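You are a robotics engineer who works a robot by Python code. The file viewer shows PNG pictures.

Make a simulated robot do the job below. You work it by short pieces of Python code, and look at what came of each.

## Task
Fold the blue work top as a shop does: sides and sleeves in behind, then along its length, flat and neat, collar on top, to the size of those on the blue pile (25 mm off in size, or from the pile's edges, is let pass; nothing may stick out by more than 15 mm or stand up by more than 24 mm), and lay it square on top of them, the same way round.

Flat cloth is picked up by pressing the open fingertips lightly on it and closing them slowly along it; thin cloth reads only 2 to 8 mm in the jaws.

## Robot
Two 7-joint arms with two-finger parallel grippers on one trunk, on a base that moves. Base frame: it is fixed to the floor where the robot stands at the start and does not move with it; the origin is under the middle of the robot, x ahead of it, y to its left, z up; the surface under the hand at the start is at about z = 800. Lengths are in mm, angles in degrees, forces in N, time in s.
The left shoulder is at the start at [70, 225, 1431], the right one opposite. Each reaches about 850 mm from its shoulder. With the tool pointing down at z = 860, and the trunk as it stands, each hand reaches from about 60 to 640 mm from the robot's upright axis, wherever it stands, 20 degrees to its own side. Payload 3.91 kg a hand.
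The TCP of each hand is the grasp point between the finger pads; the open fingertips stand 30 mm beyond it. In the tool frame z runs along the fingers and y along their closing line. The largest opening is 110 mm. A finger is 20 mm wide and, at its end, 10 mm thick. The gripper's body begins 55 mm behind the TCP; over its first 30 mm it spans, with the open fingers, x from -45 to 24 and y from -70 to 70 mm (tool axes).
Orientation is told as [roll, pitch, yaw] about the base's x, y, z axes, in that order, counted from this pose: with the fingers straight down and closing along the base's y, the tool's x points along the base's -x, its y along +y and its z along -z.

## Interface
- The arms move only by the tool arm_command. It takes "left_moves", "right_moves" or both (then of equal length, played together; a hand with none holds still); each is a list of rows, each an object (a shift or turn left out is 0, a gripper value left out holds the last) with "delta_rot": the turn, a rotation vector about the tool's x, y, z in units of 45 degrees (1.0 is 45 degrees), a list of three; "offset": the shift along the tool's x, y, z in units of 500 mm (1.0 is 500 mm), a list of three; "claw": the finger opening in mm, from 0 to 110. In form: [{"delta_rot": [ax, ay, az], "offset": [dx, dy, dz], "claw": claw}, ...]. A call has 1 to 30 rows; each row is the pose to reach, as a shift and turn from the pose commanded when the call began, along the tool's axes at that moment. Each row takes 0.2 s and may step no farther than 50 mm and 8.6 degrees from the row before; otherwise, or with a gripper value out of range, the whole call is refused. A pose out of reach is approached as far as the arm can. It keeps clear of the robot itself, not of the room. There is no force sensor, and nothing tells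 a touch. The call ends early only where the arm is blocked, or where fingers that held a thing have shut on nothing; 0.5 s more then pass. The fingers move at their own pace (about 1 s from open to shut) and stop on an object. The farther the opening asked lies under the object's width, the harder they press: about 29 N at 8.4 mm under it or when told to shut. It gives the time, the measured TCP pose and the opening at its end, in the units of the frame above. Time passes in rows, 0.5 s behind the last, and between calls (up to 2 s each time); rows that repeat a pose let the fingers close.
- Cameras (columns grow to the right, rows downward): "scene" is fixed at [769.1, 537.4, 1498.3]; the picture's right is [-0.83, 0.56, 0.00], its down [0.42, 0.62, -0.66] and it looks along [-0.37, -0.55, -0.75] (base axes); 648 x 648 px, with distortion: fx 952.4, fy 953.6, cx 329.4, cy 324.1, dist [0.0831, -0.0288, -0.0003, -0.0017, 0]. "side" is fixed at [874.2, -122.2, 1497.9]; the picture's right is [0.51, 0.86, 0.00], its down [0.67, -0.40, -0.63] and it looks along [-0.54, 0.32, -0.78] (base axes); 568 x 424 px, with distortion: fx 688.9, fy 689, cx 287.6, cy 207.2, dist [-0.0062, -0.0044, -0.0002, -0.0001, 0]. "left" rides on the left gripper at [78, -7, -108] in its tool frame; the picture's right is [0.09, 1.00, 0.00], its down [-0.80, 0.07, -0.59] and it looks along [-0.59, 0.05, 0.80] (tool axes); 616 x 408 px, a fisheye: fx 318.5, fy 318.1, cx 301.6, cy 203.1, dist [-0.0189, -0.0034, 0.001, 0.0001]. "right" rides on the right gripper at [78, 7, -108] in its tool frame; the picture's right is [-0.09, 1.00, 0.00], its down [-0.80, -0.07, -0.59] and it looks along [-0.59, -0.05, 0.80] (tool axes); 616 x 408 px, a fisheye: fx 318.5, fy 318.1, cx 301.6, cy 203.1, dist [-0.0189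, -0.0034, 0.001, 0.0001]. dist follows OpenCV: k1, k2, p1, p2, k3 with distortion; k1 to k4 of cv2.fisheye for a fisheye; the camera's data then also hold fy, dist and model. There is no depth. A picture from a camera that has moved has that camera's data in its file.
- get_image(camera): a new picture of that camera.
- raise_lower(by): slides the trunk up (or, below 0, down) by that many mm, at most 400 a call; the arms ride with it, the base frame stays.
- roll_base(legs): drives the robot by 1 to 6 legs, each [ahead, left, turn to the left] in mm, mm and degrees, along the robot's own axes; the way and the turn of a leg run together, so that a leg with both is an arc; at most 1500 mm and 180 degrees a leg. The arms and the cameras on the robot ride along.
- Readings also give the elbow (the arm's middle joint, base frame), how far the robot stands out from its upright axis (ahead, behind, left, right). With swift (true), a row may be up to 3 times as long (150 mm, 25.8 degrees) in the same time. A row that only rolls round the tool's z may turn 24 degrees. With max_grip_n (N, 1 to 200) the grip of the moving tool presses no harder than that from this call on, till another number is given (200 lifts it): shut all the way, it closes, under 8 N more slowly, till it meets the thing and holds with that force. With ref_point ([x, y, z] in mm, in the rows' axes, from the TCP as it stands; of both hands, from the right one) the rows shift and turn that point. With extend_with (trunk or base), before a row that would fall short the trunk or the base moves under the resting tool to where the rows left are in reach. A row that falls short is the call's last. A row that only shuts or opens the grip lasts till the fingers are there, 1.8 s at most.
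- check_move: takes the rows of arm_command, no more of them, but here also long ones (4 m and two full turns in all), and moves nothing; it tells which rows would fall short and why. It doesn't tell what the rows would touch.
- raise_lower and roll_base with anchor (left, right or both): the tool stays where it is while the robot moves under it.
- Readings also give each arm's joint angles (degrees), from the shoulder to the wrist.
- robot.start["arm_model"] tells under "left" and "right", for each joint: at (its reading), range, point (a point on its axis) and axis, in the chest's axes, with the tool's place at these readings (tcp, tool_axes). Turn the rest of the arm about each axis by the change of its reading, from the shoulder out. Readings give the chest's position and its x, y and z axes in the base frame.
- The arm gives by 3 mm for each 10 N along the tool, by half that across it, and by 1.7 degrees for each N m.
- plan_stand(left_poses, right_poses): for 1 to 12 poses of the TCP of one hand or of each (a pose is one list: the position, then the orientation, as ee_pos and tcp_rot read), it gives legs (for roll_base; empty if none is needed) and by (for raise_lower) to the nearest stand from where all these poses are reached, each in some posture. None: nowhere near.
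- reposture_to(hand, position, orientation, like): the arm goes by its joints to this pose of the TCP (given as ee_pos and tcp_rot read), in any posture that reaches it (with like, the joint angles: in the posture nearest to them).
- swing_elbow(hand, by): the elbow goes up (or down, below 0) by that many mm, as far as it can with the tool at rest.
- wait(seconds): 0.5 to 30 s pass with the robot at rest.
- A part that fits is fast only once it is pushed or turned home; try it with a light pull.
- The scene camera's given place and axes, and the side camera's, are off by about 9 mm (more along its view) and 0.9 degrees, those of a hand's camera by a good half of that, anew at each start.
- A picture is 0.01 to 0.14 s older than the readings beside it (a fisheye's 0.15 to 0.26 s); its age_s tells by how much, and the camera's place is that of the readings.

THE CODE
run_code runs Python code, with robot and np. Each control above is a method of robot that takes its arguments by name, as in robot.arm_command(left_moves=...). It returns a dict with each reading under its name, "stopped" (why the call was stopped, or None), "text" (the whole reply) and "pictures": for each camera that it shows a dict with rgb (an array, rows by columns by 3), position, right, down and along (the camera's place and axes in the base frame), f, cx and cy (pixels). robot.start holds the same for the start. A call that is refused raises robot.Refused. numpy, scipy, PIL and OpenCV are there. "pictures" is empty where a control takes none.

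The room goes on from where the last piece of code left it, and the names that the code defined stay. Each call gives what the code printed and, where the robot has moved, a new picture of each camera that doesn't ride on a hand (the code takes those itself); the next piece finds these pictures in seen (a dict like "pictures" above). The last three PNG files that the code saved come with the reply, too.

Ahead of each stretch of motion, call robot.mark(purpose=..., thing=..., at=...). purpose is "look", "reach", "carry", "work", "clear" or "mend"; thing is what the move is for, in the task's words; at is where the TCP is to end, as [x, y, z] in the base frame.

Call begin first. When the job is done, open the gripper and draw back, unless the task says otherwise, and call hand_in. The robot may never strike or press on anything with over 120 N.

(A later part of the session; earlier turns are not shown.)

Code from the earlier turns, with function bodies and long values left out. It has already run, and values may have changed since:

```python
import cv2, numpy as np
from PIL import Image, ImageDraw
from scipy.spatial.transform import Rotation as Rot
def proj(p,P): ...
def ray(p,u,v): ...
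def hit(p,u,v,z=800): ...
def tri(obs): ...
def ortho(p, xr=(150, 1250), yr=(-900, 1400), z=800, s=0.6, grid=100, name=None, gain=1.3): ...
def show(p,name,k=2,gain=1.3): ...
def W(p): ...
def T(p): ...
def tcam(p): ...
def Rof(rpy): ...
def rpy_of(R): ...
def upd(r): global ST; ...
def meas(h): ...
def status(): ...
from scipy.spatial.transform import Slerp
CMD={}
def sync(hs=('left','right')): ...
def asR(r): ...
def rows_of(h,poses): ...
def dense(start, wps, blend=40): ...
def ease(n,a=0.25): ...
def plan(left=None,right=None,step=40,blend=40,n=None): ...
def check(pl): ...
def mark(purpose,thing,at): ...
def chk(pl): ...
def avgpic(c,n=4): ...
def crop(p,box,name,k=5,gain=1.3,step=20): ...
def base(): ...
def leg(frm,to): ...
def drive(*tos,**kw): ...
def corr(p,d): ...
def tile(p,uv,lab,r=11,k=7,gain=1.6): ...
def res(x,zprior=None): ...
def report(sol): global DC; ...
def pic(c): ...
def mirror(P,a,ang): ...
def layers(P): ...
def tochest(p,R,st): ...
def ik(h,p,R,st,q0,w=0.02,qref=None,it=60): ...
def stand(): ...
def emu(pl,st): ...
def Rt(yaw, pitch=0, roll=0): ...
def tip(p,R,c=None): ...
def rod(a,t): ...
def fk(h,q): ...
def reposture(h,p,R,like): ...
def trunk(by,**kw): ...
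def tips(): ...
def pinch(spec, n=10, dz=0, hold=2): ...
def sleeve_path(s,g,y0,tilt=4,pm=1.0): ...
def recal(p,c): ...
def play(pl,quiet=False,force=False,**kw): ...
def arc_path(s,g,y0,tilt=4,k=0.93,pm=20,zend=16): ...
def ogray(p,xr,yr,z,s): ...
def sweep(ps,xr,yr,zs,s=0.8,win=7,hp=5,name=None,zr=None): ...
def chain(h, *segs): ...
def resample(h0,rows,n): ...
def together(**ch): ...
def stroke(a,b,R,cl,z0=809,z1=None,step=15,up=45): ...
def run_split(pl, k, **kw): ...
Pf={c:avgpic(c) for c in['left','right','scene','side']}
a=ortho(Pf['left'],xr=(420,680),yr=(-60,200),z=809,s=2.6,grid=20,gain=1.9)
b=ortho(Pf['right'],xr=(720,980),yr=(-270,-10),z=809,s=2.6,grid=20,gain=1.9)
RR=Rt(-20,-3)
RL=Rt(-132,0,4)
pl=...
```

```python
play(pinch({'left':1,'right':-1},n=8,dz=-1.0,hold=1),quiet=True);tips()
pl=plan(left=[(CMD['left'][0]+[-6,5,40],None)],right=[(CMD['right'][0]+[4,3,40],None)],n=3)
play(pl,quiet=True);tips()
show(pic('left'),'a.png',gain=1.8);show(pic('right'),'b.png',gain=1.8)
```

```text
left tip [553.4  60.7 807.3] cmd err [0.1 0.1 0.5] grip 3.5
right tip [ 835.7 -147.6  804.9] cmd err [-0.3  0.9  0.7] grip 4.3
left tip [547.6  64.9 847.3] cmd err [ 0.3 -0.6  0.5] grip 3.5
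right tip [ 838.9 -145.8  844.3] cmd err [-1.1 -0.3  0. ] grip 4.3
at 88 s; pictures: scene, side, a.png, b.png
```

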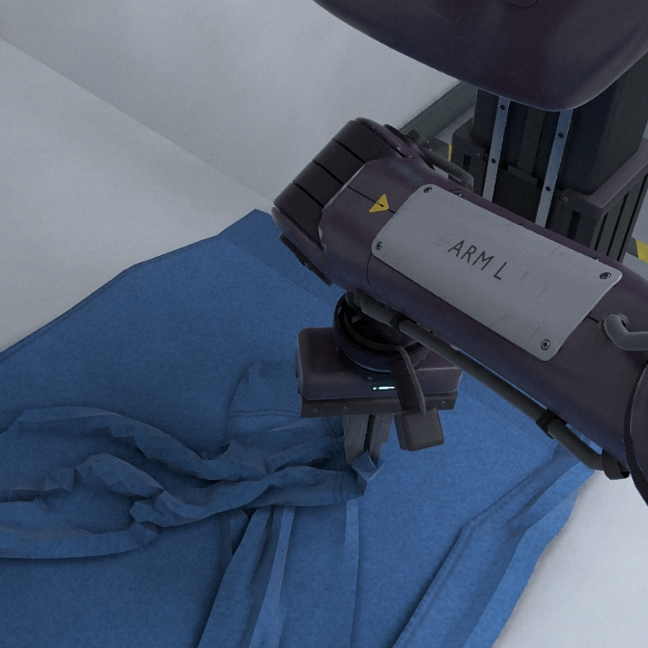

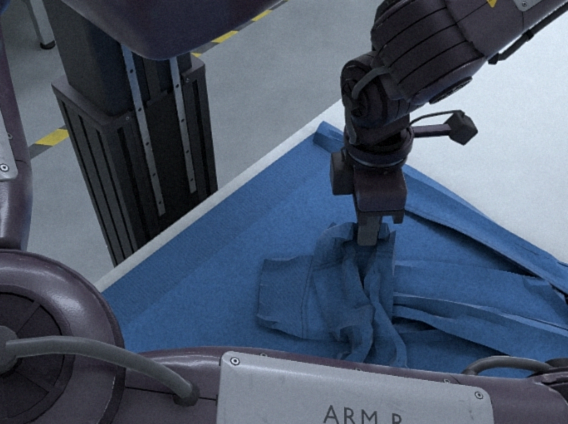

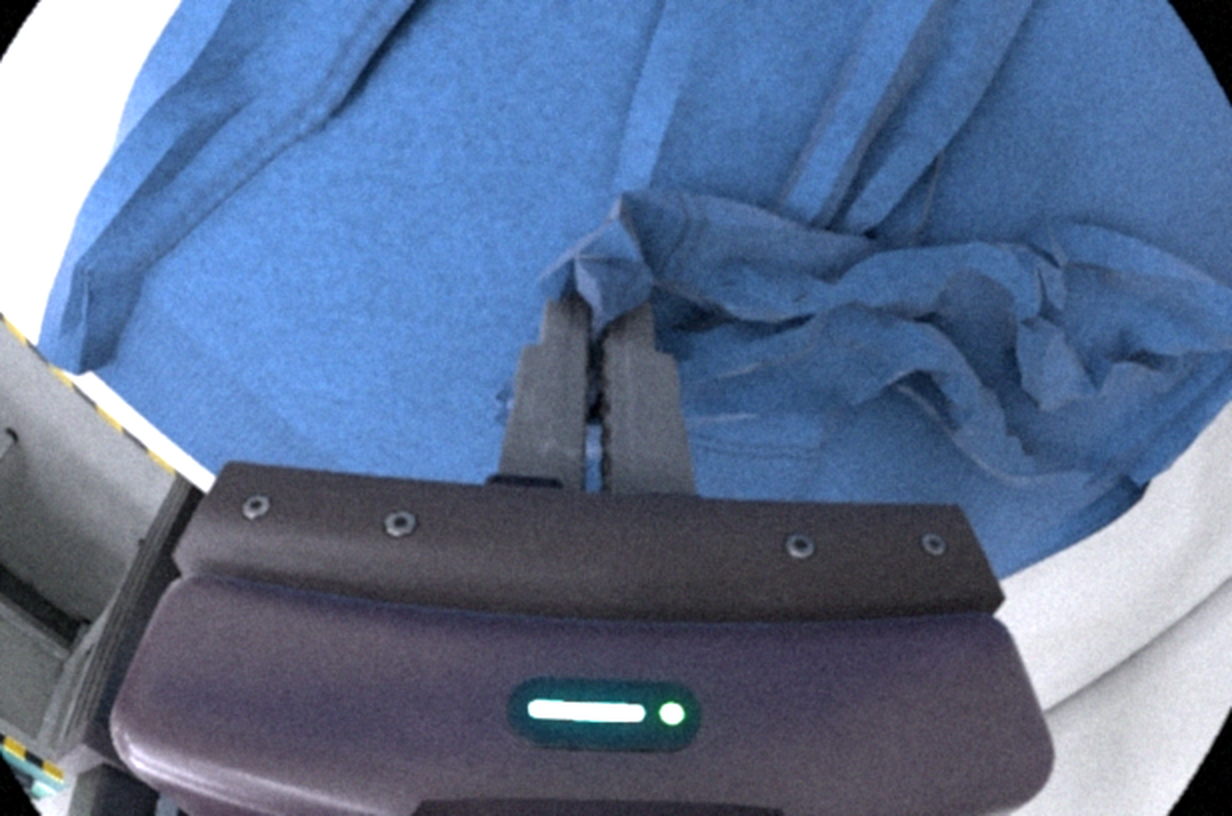

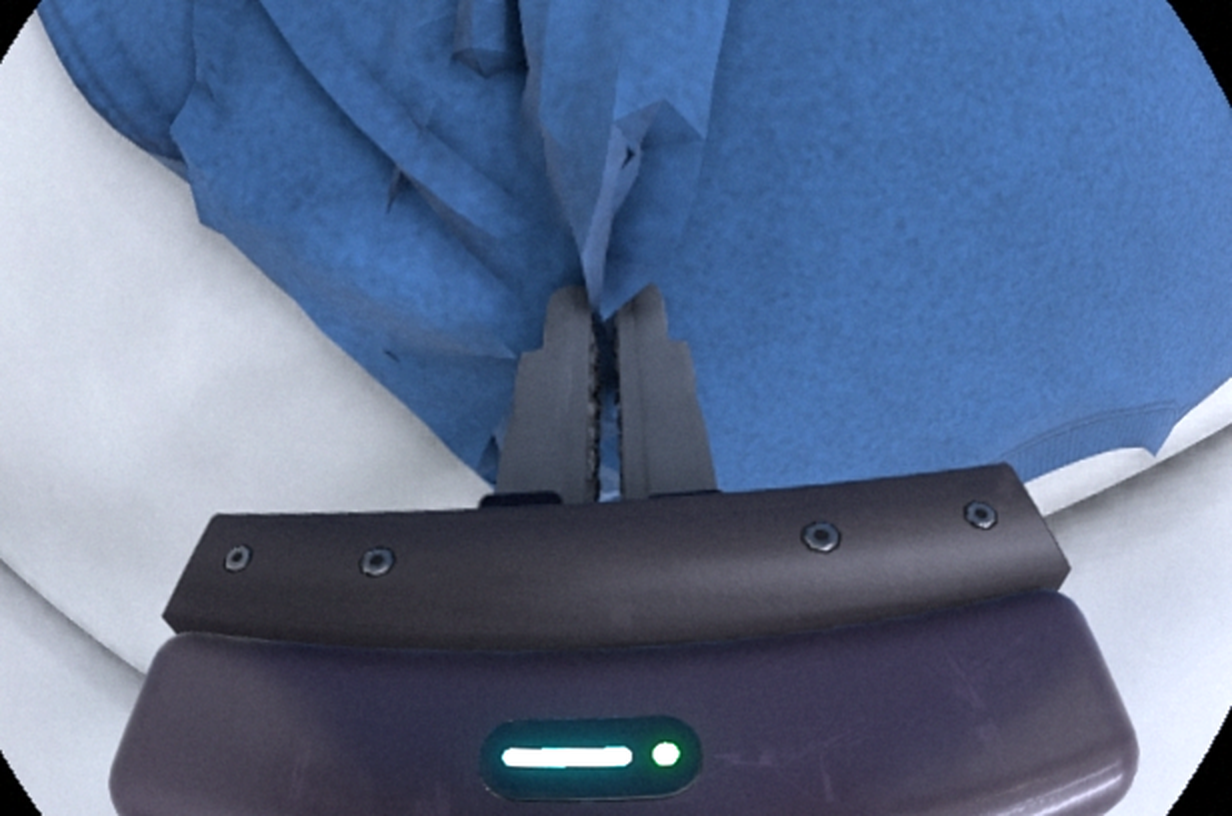

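```python
pl=plan(left=[tip((520,55,875),Rt(-128,0,4))],right=[tip((842,-165,870),Rt(-22,-3))],n=5)
play(pl,quiet=True);tips()
show(pic('left'),'a.png',gain=1.8);show(pic('right'),'b.png',gain=1.8)
```

```text
left tip [519.8  54.1 874.4] cmd err [-0.3 -1.  -0.6] grip 3.5
right tip [ 841.4 -165.7  869.5] cmd err [-0.8 -0.7 -0.5] grip 4.3
at 90 s; pictures: scene, side, a.png, b.png
```

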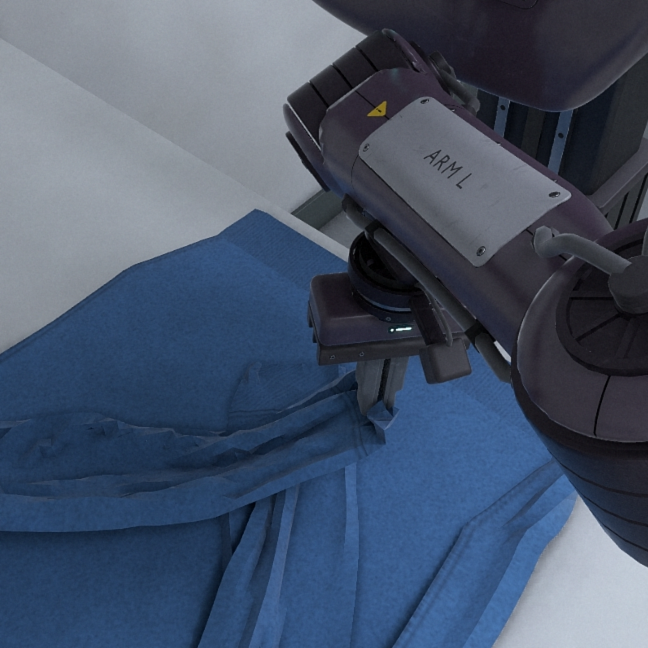

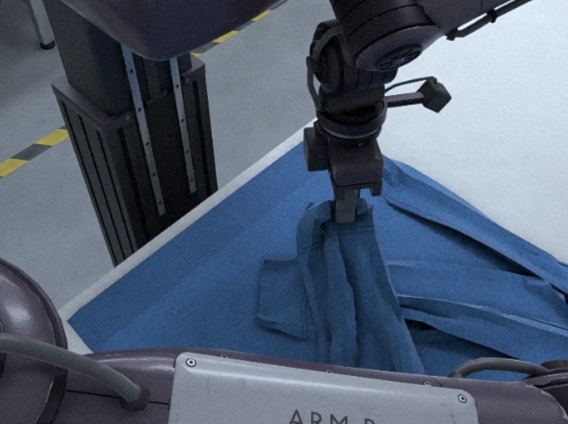

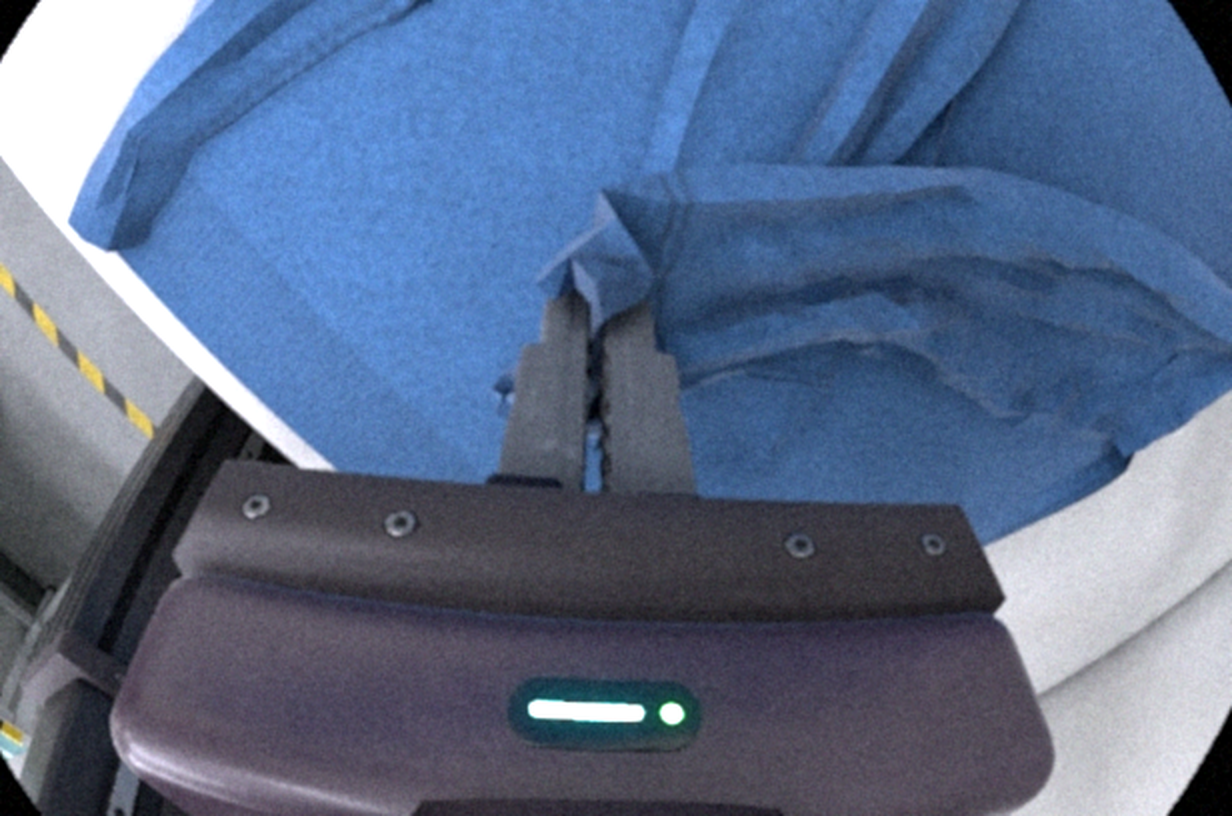

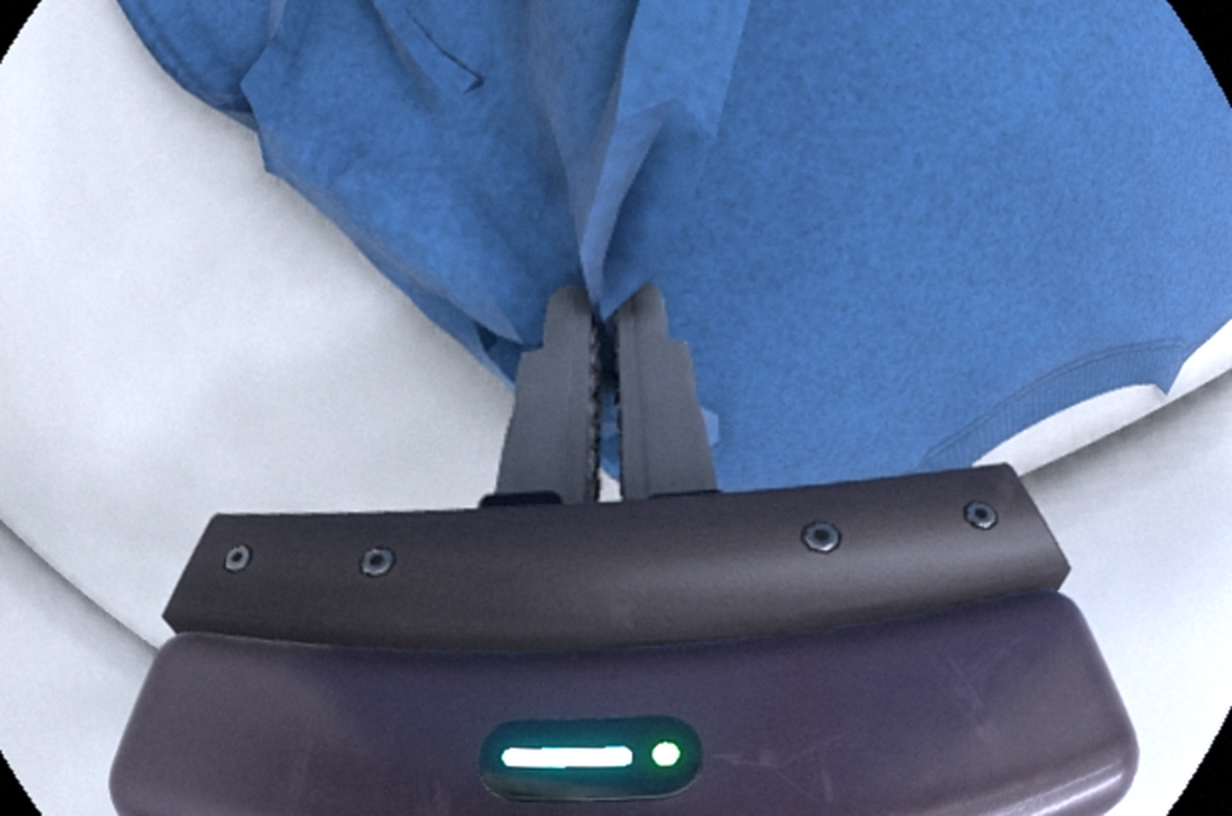

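```python
pl=plan(left=[tip((510,68,885),Rt(-128,0,4))],right=[tip((844,-168,876),Rt(-24,-3))],n=3)
play(pl,quiet=True);tips()
show(pic('left'),'a.png',gain=1.8);show(pic('right'),'b.png',gain=1.8)
```

```text
left tip [510.3  67.5 884.9] cmd err [ 0.2 -0.6 -0.1] grip 3.5
right tip [ 843.5 -168.5  876. ] cmd err [-0.5 -0.5  0. ] grip 4.3
at 91 s; pictures: scene, side, a.png, b.png
```

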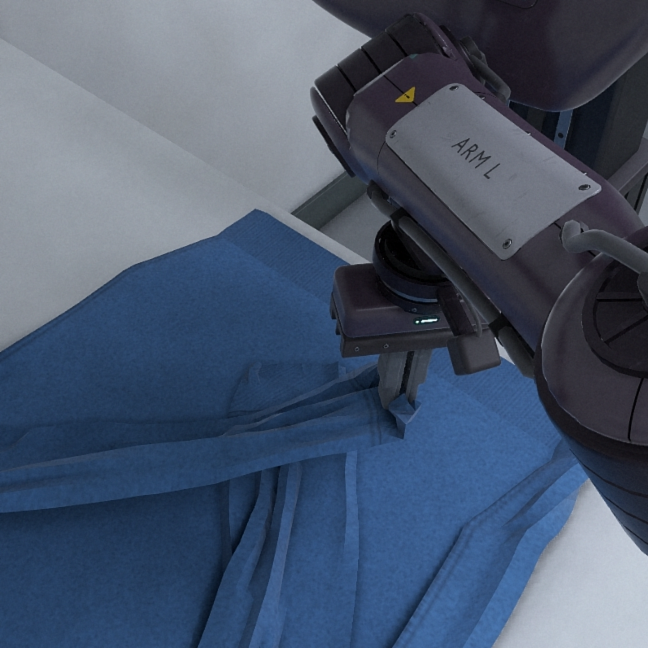

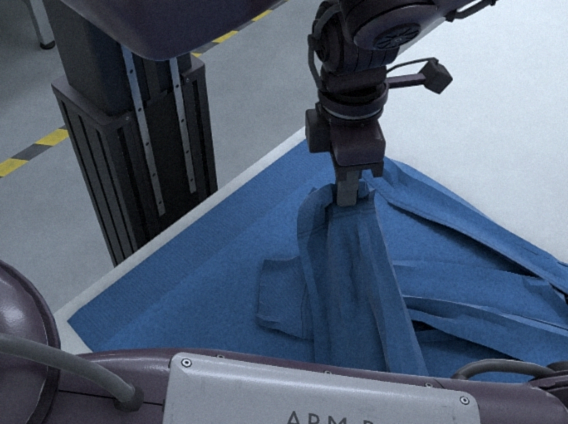

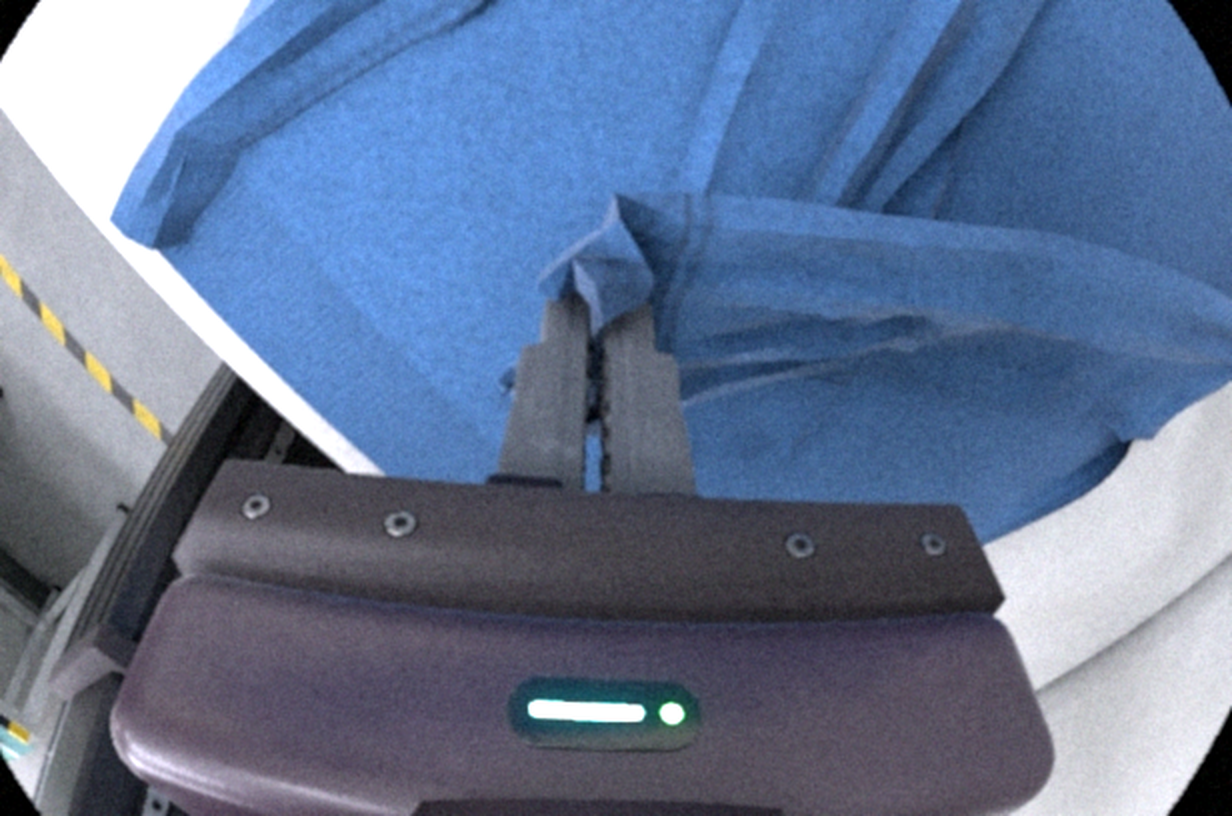

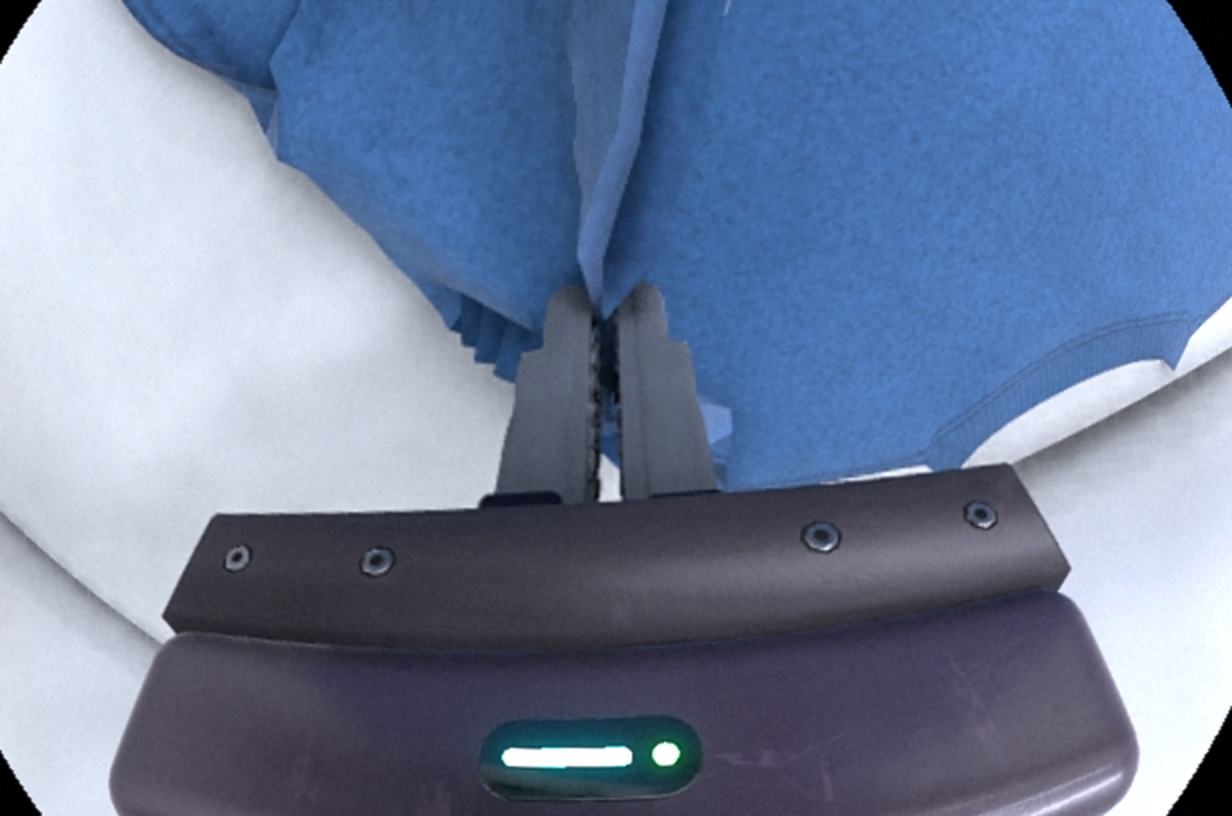

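```python
RL=Rt(-128,0,0);RR=Rt(-22,-3)
def release(t0,fw,R,z0,z1,L,cl=26,up=40):
    t0=np.array(t0,float);fw=np.array(fw,float)/np.linalg.norm(fw);n=int(np.ceil(L/11))
    rows=[tip((*(t0-fw*2),z0+1),R,13),tip((*(t0-fw*3),z0),R,cl)]
    rows+=[tip((*(t0+fw*L*i/n),z0+(z1-z0)*i/n),R,cl) for i in range(1,n+1)]
    rows+=[tip((*(t0+fw*(L+7)),z1+8),R,cl),tip((*(t0+fw*(L+9)),z1+up),R,cl+8)]
    return ('rows',rows)
cl=chain('left',('go',[tip((506,61,850),RL),tip((514,72,812),RL)],16),release((514,72),(-0.78,0.62),RL,807.5,806.5,62))
cr=chain('right',('go',[tip((847,-165,845),RR),tip((851,-153,810),RR)],16),release((851,-153),(0.37,0.93),RR,807.5,806.5,58))
pl=together(left=cl,right=cr);print(len(pl['left']))
play(pl,quiet=True);tips()
Pg={c:avgpic(c) for c in['left','right','scene','side']}
show(Pg['left'],'a.png',gain=1.8);show(Pg['right'],'b.png',gain=1.8)
```

```text
16
left tip [458.4 116.  845.9] cmd err [-0.2 -0.1 -0.6] grip 34.5
right tip [875.4 -90.5 846.4] cmd err [-0.5  0.3 -0.1] grip 34.3
at 96 s; pictures: scene, side, a.png, b.png
```

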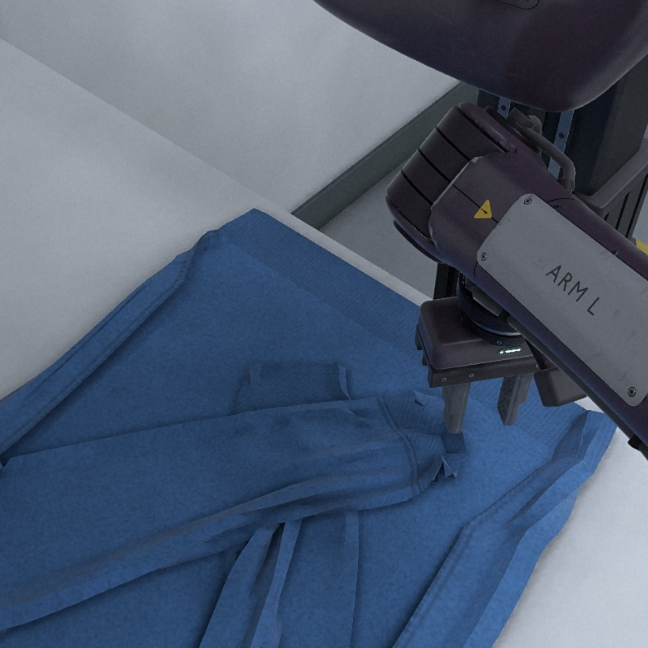

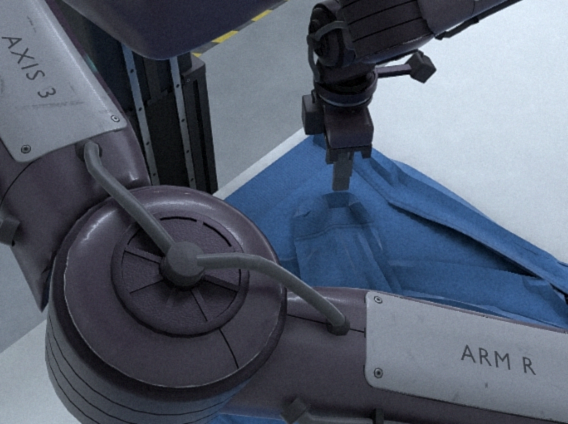

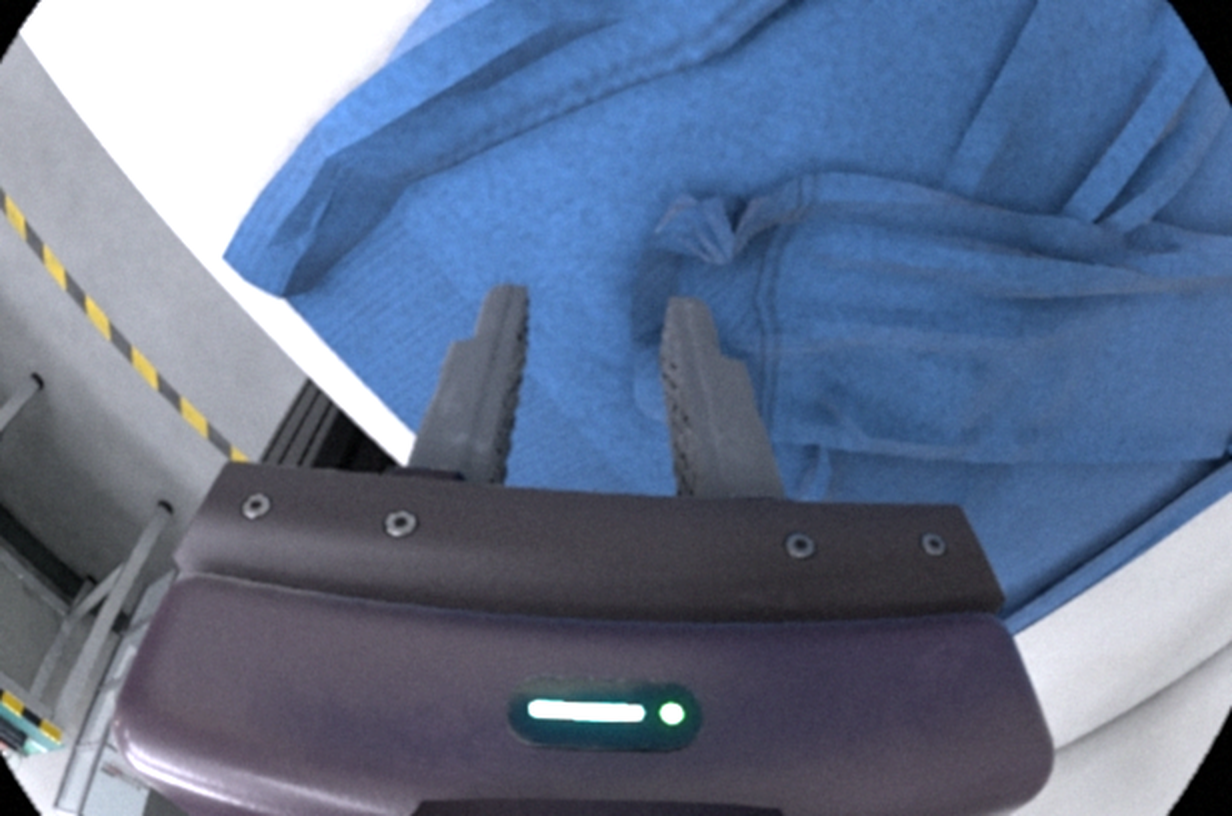

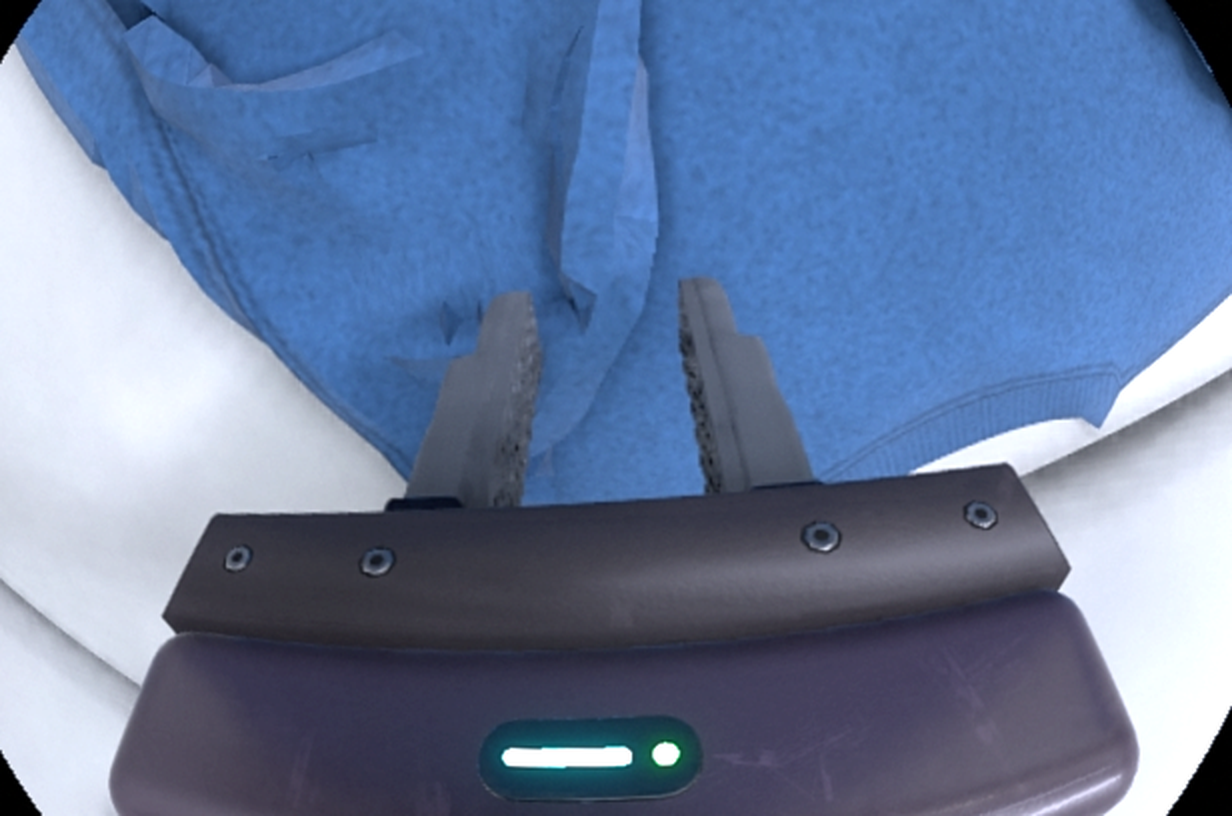

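```python
a=ortho(Pg['scene'],xr=(330,830),yr=(-300,260),z=810,s=1.7,grid=50,gain=1.9,name='a.png')
ortho(Pg['right'],xr=(720,1080),yr=(-300,120),z=810,s=2.4,grid=50,gain=1.9,name='b.png')
Z,Q=sweep([Pg['scene'],Pg['side']],(340,830),(-280,300),np.arange(796,845,1.0),name='c.png',win=5)
```

```text
at 96 s; pictures: a.png, b.png, c.png
```

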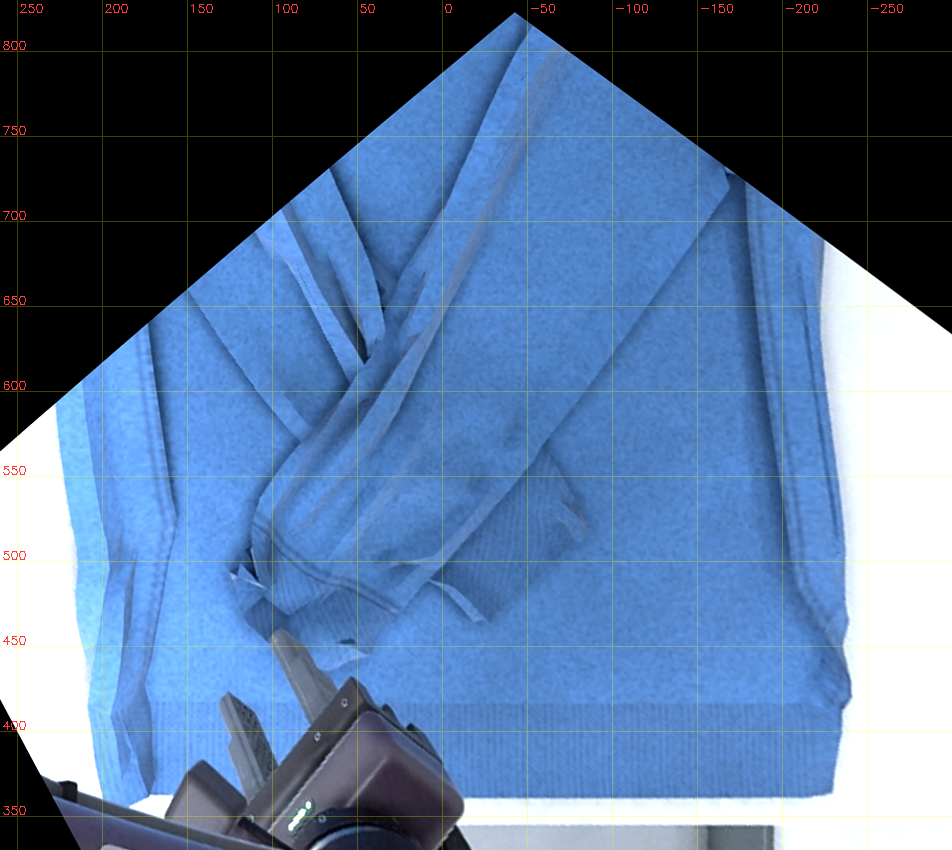

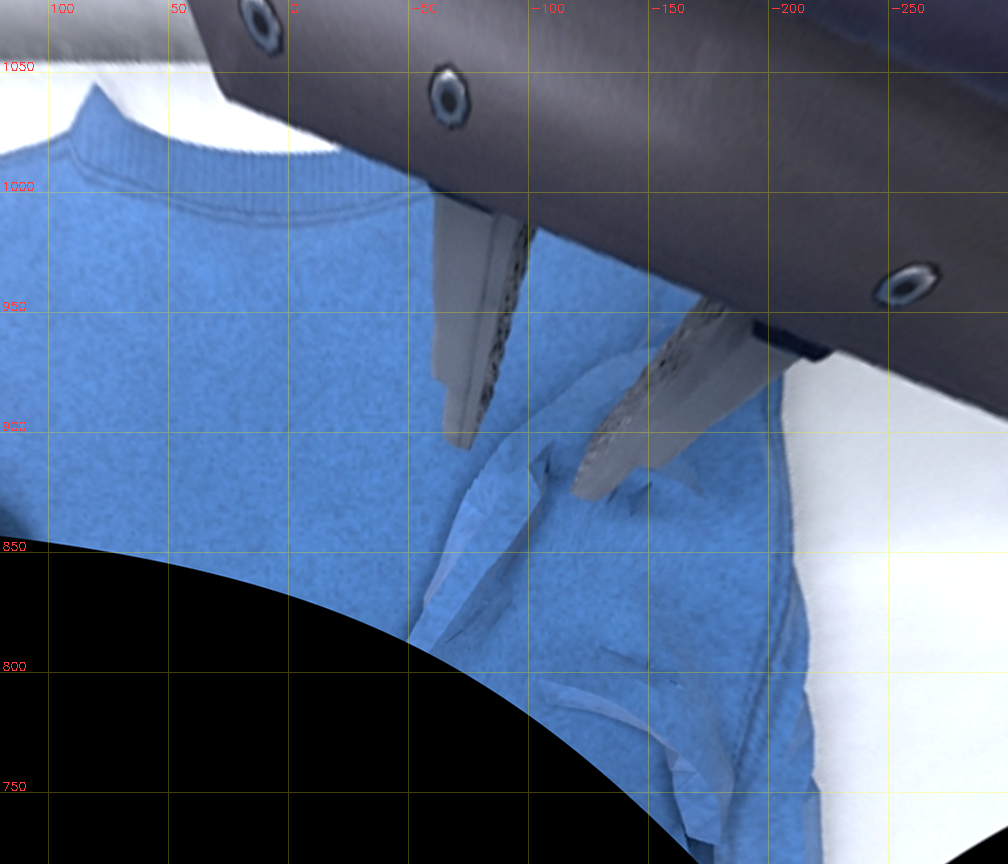

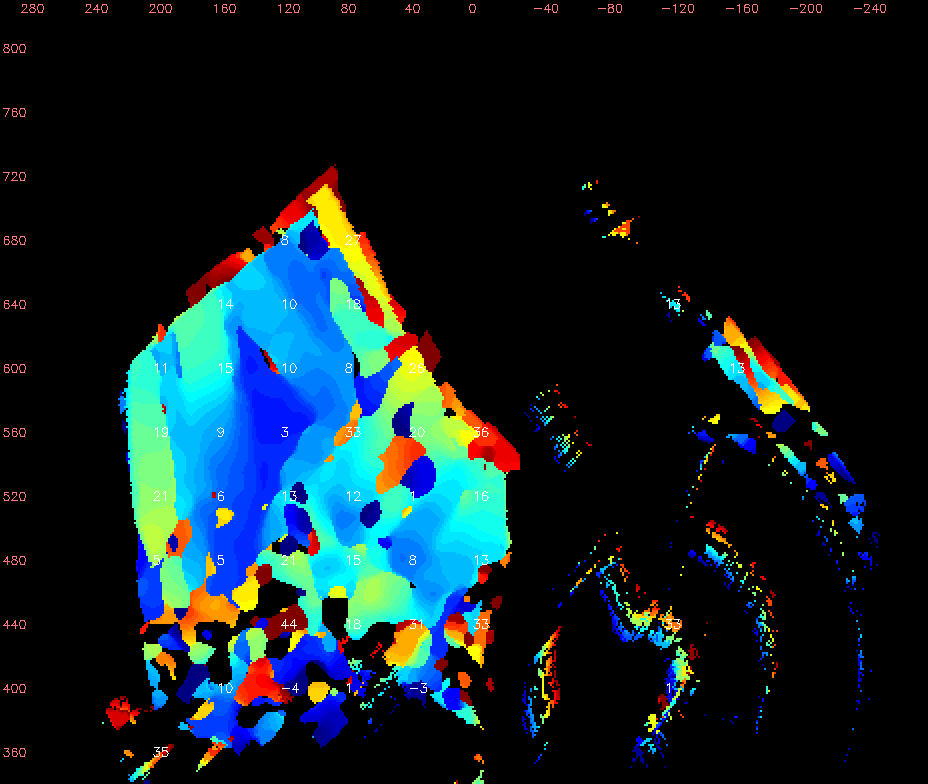

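```python
sync()
def foldarc(a,b,R0_,R1_,h,z0=808,z1=812):
    a=np.array(a,float);b=np.array(b,float);sl=Slerp([0,1],Rot.from_matrix([R0_,R1_]));w=[]
    for f,k in[(0.02,0.3),(0.15,0.75),(0.35,1),(0.6,0.95),(0.82,0.55),(0.95,0.2),(1,0)]:
        w.append(tip((*(a+(b-a)*f),z0+(z1-z0)*f+h*k),sl(f).as_matrix()))
    return w
for st in(stand(),[306,-90,0,1309],[306,-120,10,1309],[290,-150,20,1309]):
  for yl in(-180,-165):
    wl=[tip((500,-50,900),Rt(-160,5),44),tip((520,-210,860),Rt(yl),44),tip((520,-210,806),Rt(yl))]+foldarc((520,-225),(520,-25),Rt(yl),Rt(yl),70)+[tip((520,30,806),Rt(yl))]
    wr=[tip((900,-120,880),Rt(-20,-8),44),tip((918,-140,860),Rt(-20,-8),44),tip((918,-140,806),Rt(-20,-8))]+foldarc((912,-155),(912,-13),Rt(-20,-8),Rt(-3,-12),60)+[tip((915,35,806),Rt(0,-14))]
    print(np.round(st),yl,chk(emu({'left':wl,'right':wr},st)))
```

```text
[ 306.   13.    0. 1310.] -180 left hand would fall short: row 1, 2, 3, 4, 5, 6 (row 1: the arm would meet the robot's body; short by 180.0 mm and 32.0 degrees; another posture of the arm reaches the last pose; with extend_with the robot looks for a place from which the rows are in reach)
[ 306.   13.    0. 1310.] -165 left hand would fall short: row 1, 2, 3, 4, 5, 6 (row 1: the arm would meet the robot's body; short by 180.0 mm and 32.0 degrees; another posture of the arm reaches the last pose; with extend_with the robot looks for a place from which the rows are in reach)
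[ 306  -90    0 1309] -180 left hand would fall short: row 1, 2 (row 1: the arm would meet the robot's body; short by 93.0 mm and 32.0 degrees; another posture of the arm reaches the last pose; with extend_with the robot looks for a place from which the rows are in reach)
right hand would fall short: row 10, 11 (row 10: the arm would meet the robot's body; short by 16.0 mm and 1.0 degrees; no clear posture reaches the last pose from here; it does with the base 100.0 mm ahead and 0.0 to the left; it does with the tool turned by [25.0, -15.0, 5.0] degrees about the base axes; with extend_with the robot looks for a place from which the rows are in reach)
[ 306  -90    0 1309] -165 left hand would fall short: row 1, 2 (row 1: the arm would meet the robot's body; short by 93.0 mm and 32.0 degrees; another posture of the arm reaches the last pose; with extend_with the robot looks for a place from which the rows are in reach)
right hand would fall short: row 10, 11 (row 10: the arm would meet the robot's body; short by 16.0 mm and 1.0 degrees; no clear posture reaches the last pose from here; it does with the base 100.0 mm ahead and 0.0 to the left; it does with the tool turned by [25.0, -15.0, 5.0] degrees about the base axes; with extend_with the robot looks for a place from which the rows are in reach)
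[ 306 -120   10 1309] -180 left hand would fall short: row 1 (row 1: the arm would meet the robot's body; short by 38.0 mm and 16.0 degrees; another posture of the arm reaches the last pose; with extend_with the robot looks for a place from which the rows are in reach)
right hand would fall short: row 11 (row 11: the arm would meet the robot's body; short by 21.0 mm and 2.0 degrees; the last pose is in reach with the trunk moved by -100.0 mm; with extend_with the robot looks for a place from which the rows are in reach)
[ 306 -120   10 1309] -165 left hand would fall short: row 1 (row 1: the arm would meet the robot's body; short by 38.0 mm and 16.0 degrees; another posture of the arm reaches the last pose; with extend_with the robot looks for a place from which the rows are in reach)
right hand would fall short: row 11 (row 11: the arm would meet the robot's body; short by 21.0 mm and 2.0 degrees; the last pose is in reach with the trunk moved by -100.0 mm; with extend_with the robot looks for a place from which the rows are in reach)
[ 290 -150   20 1309] -180 left hand would fall short: row 4 (row 4: the arm would meet the robot's body; short by 15.0 mm and 0.0 degrees; another posture of the arm reaches the last pose; with extend_with the robot looks for a place from which the rows are in reach)
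[ 290 -150   20 1309] -165 left hand would fall short: row 4 (row 4: the arm would meet the robot's body; short by 9.0 mm and 0.0 degrees; another posture of the arm reaches the last pose; with extend_with the robot looks for a place from which the rows are in reach)
at 96 s; pictures: scene, side
```

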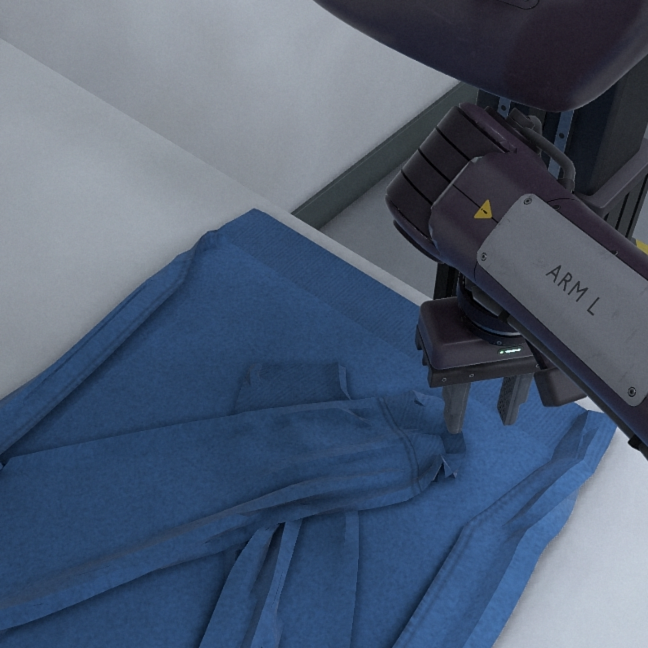

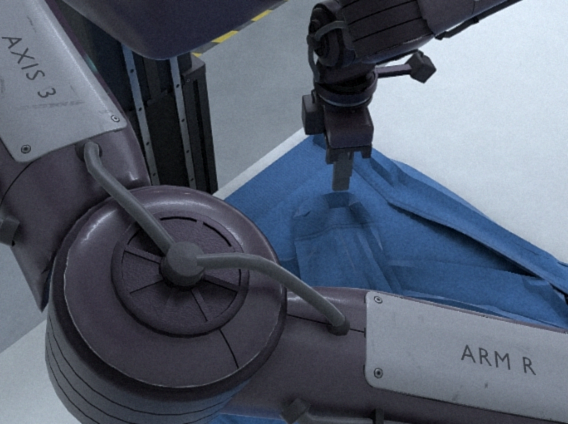

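```python
def short(t): return 'OK' if 'every row' in t else ' | '.join(l[:l.find(';')] for l in t.split('\n'))
for st in([280,-170,22,1309],[270,-170,25,1309],[285,-180,25,1340],[260,-170,25,1280]):
    yl=-170
    wl=[tip((520,-120,870),Rt(-150,0),44),tip((535,-208,850),Rt(yl),44),tip((535,-208,806),Rt(yl))]+foldarc((535,-225),(535,-25),Rt(yl),Rt(yl),65)+[tip((535,30,806),Rt(yl))]
    wr=[tip((900,-120,880),Rt(-20,-8),44),tip((918,-140,860),Rt(-20,-8),44),tip((918,-140,806),Rt(-20,-8))]+foldarc((912,-155),(912,-13),Rt(-20,-8),Rt(-3,-10),60)+[tip((915,35,806),Rt(0,-10))]
    print(np.round(st),short(chk(emu({'left':wl,'right':wr},st))))
    st2=list(st);st2[1]+=160
    wl=[tip((540,100,870),Rt(-150,0),44),tip((540,163,850),Rt(yl),44),tip((540,163,806),Rt(yl))]+foldarc((540,180),(540,25),Rt(yl),Rt(yl),65)+[tip((540,-25,806),Rt(yl))]
    wr=[tip((900,120,880),Rt(20,-8),44),tip((905,165,860),Rt(30,-10),44),tip((905,165,806),Rt(30,-10))]+foldarc((900,180),(900,0),Rt(30,-10),Rt(20,-8),60)+[tip((905,-50,806),Rt(20,-8))]
    print('   left flap',short(chk(emu({'left':wl,'right':wr},st2))))
```

```text
[ 280 -170   22 1309] OK
   left flap OK
[ 270 -170   25 1309] left hand would fall short: row 4 (row 4: the arm would meet the robot's body
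   left flap OK
[ 285 -180   25 1340] right hand would fall short: row 11 (row 11: the arm is stretched
   left flap OK
[ 260 -170   25 1280] left hand would fall short: row 4 (row 4: the arm would meet the robot's body
   left flap OK
at 96 s; pictures: scene, side
```

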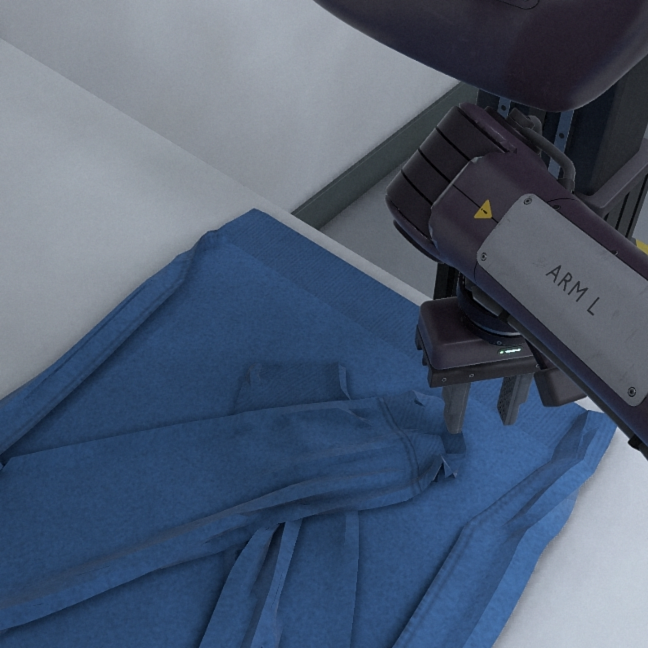

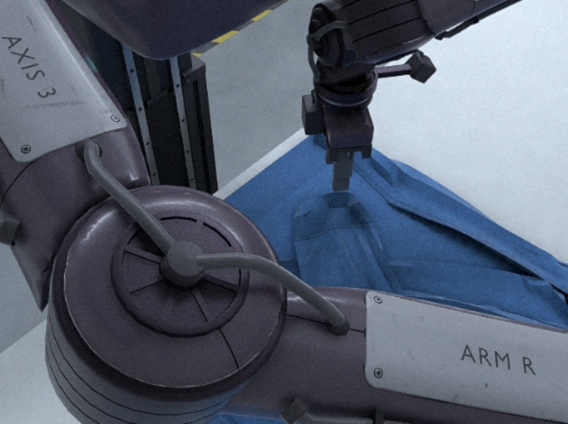

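```python
mark('reach','right side of the blue work top',(535,-208,880))
drive((280,-170,22))
pl=plan(left=[tip((470,-100,870),Rt(-140,0),44),tip((535,-208,855),Rt(-174),44)],right=[tip((880,-100,875),Rt(-10,-8),44),tip((905,-145,870),Rt(-20,-8),44)],step=40)
play(pl)
Ph={c:avgpic(c) for c in['left','right','scene','side']}
a=ortho(Ph['left'],xr=(340,640),yr=(-320,-80),z=812,s=2.6,grid=20,gain=1.9);b=ortho(Ph['right'],xr=(780,1080),yr=(-270,0),z=810,s=2.6,grid=20,gain=1.9)
Image.fromarray(np.hstack([a,b])).save('a.png');show(Ph['left'],'b.png',gain=1.8);show(Ph['right'],'c.png',gain=1.8)
```

```text
left [379.1 -16.4 875.2] [ 2.000e-01  1.000e-01 -1.066e+02] grip 34.5 q [64.8, 26.4, -119.8, 134.1, -75.9, -45.0, 70.1] elbow [ 445.  263. 1183.]
right [841.2 -54.2 876.5] [-0.1 -3.3 -0.5] grip 34.3 q [75.4, 14.3, -98.8, 58.2, -70.6, -8.8, 155.9] elbow [ 710. -302. 1233.]
t 98.3 base [ 277.6 -170.6] 21.6 chest z 1310.0 stopped None
left [ 535.1 -208.2  885.5] [ 3.00e-01 -1.00e-01 -1.74e+02] grip 43.5 q [80.7, -18.8, -115.4, 95.2, -68.2, -11.0, 8.4] elbow [ 556.   57. 1257.]
right [ 901.1 -144.8  899.4] [  0.   -7.8 -19.7] grip 42.3 q [76.4, 26.7, -95.2, 62.7, -72.4, -13.4, 166.6] elbow [ 718. -366. 1244.]
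t 101.8 base [ 277.6 -170.7] 21.6 chest z 1310.2 stopped None
at 102 s; pictures: scene, side, a.png, b.png, c.png
```

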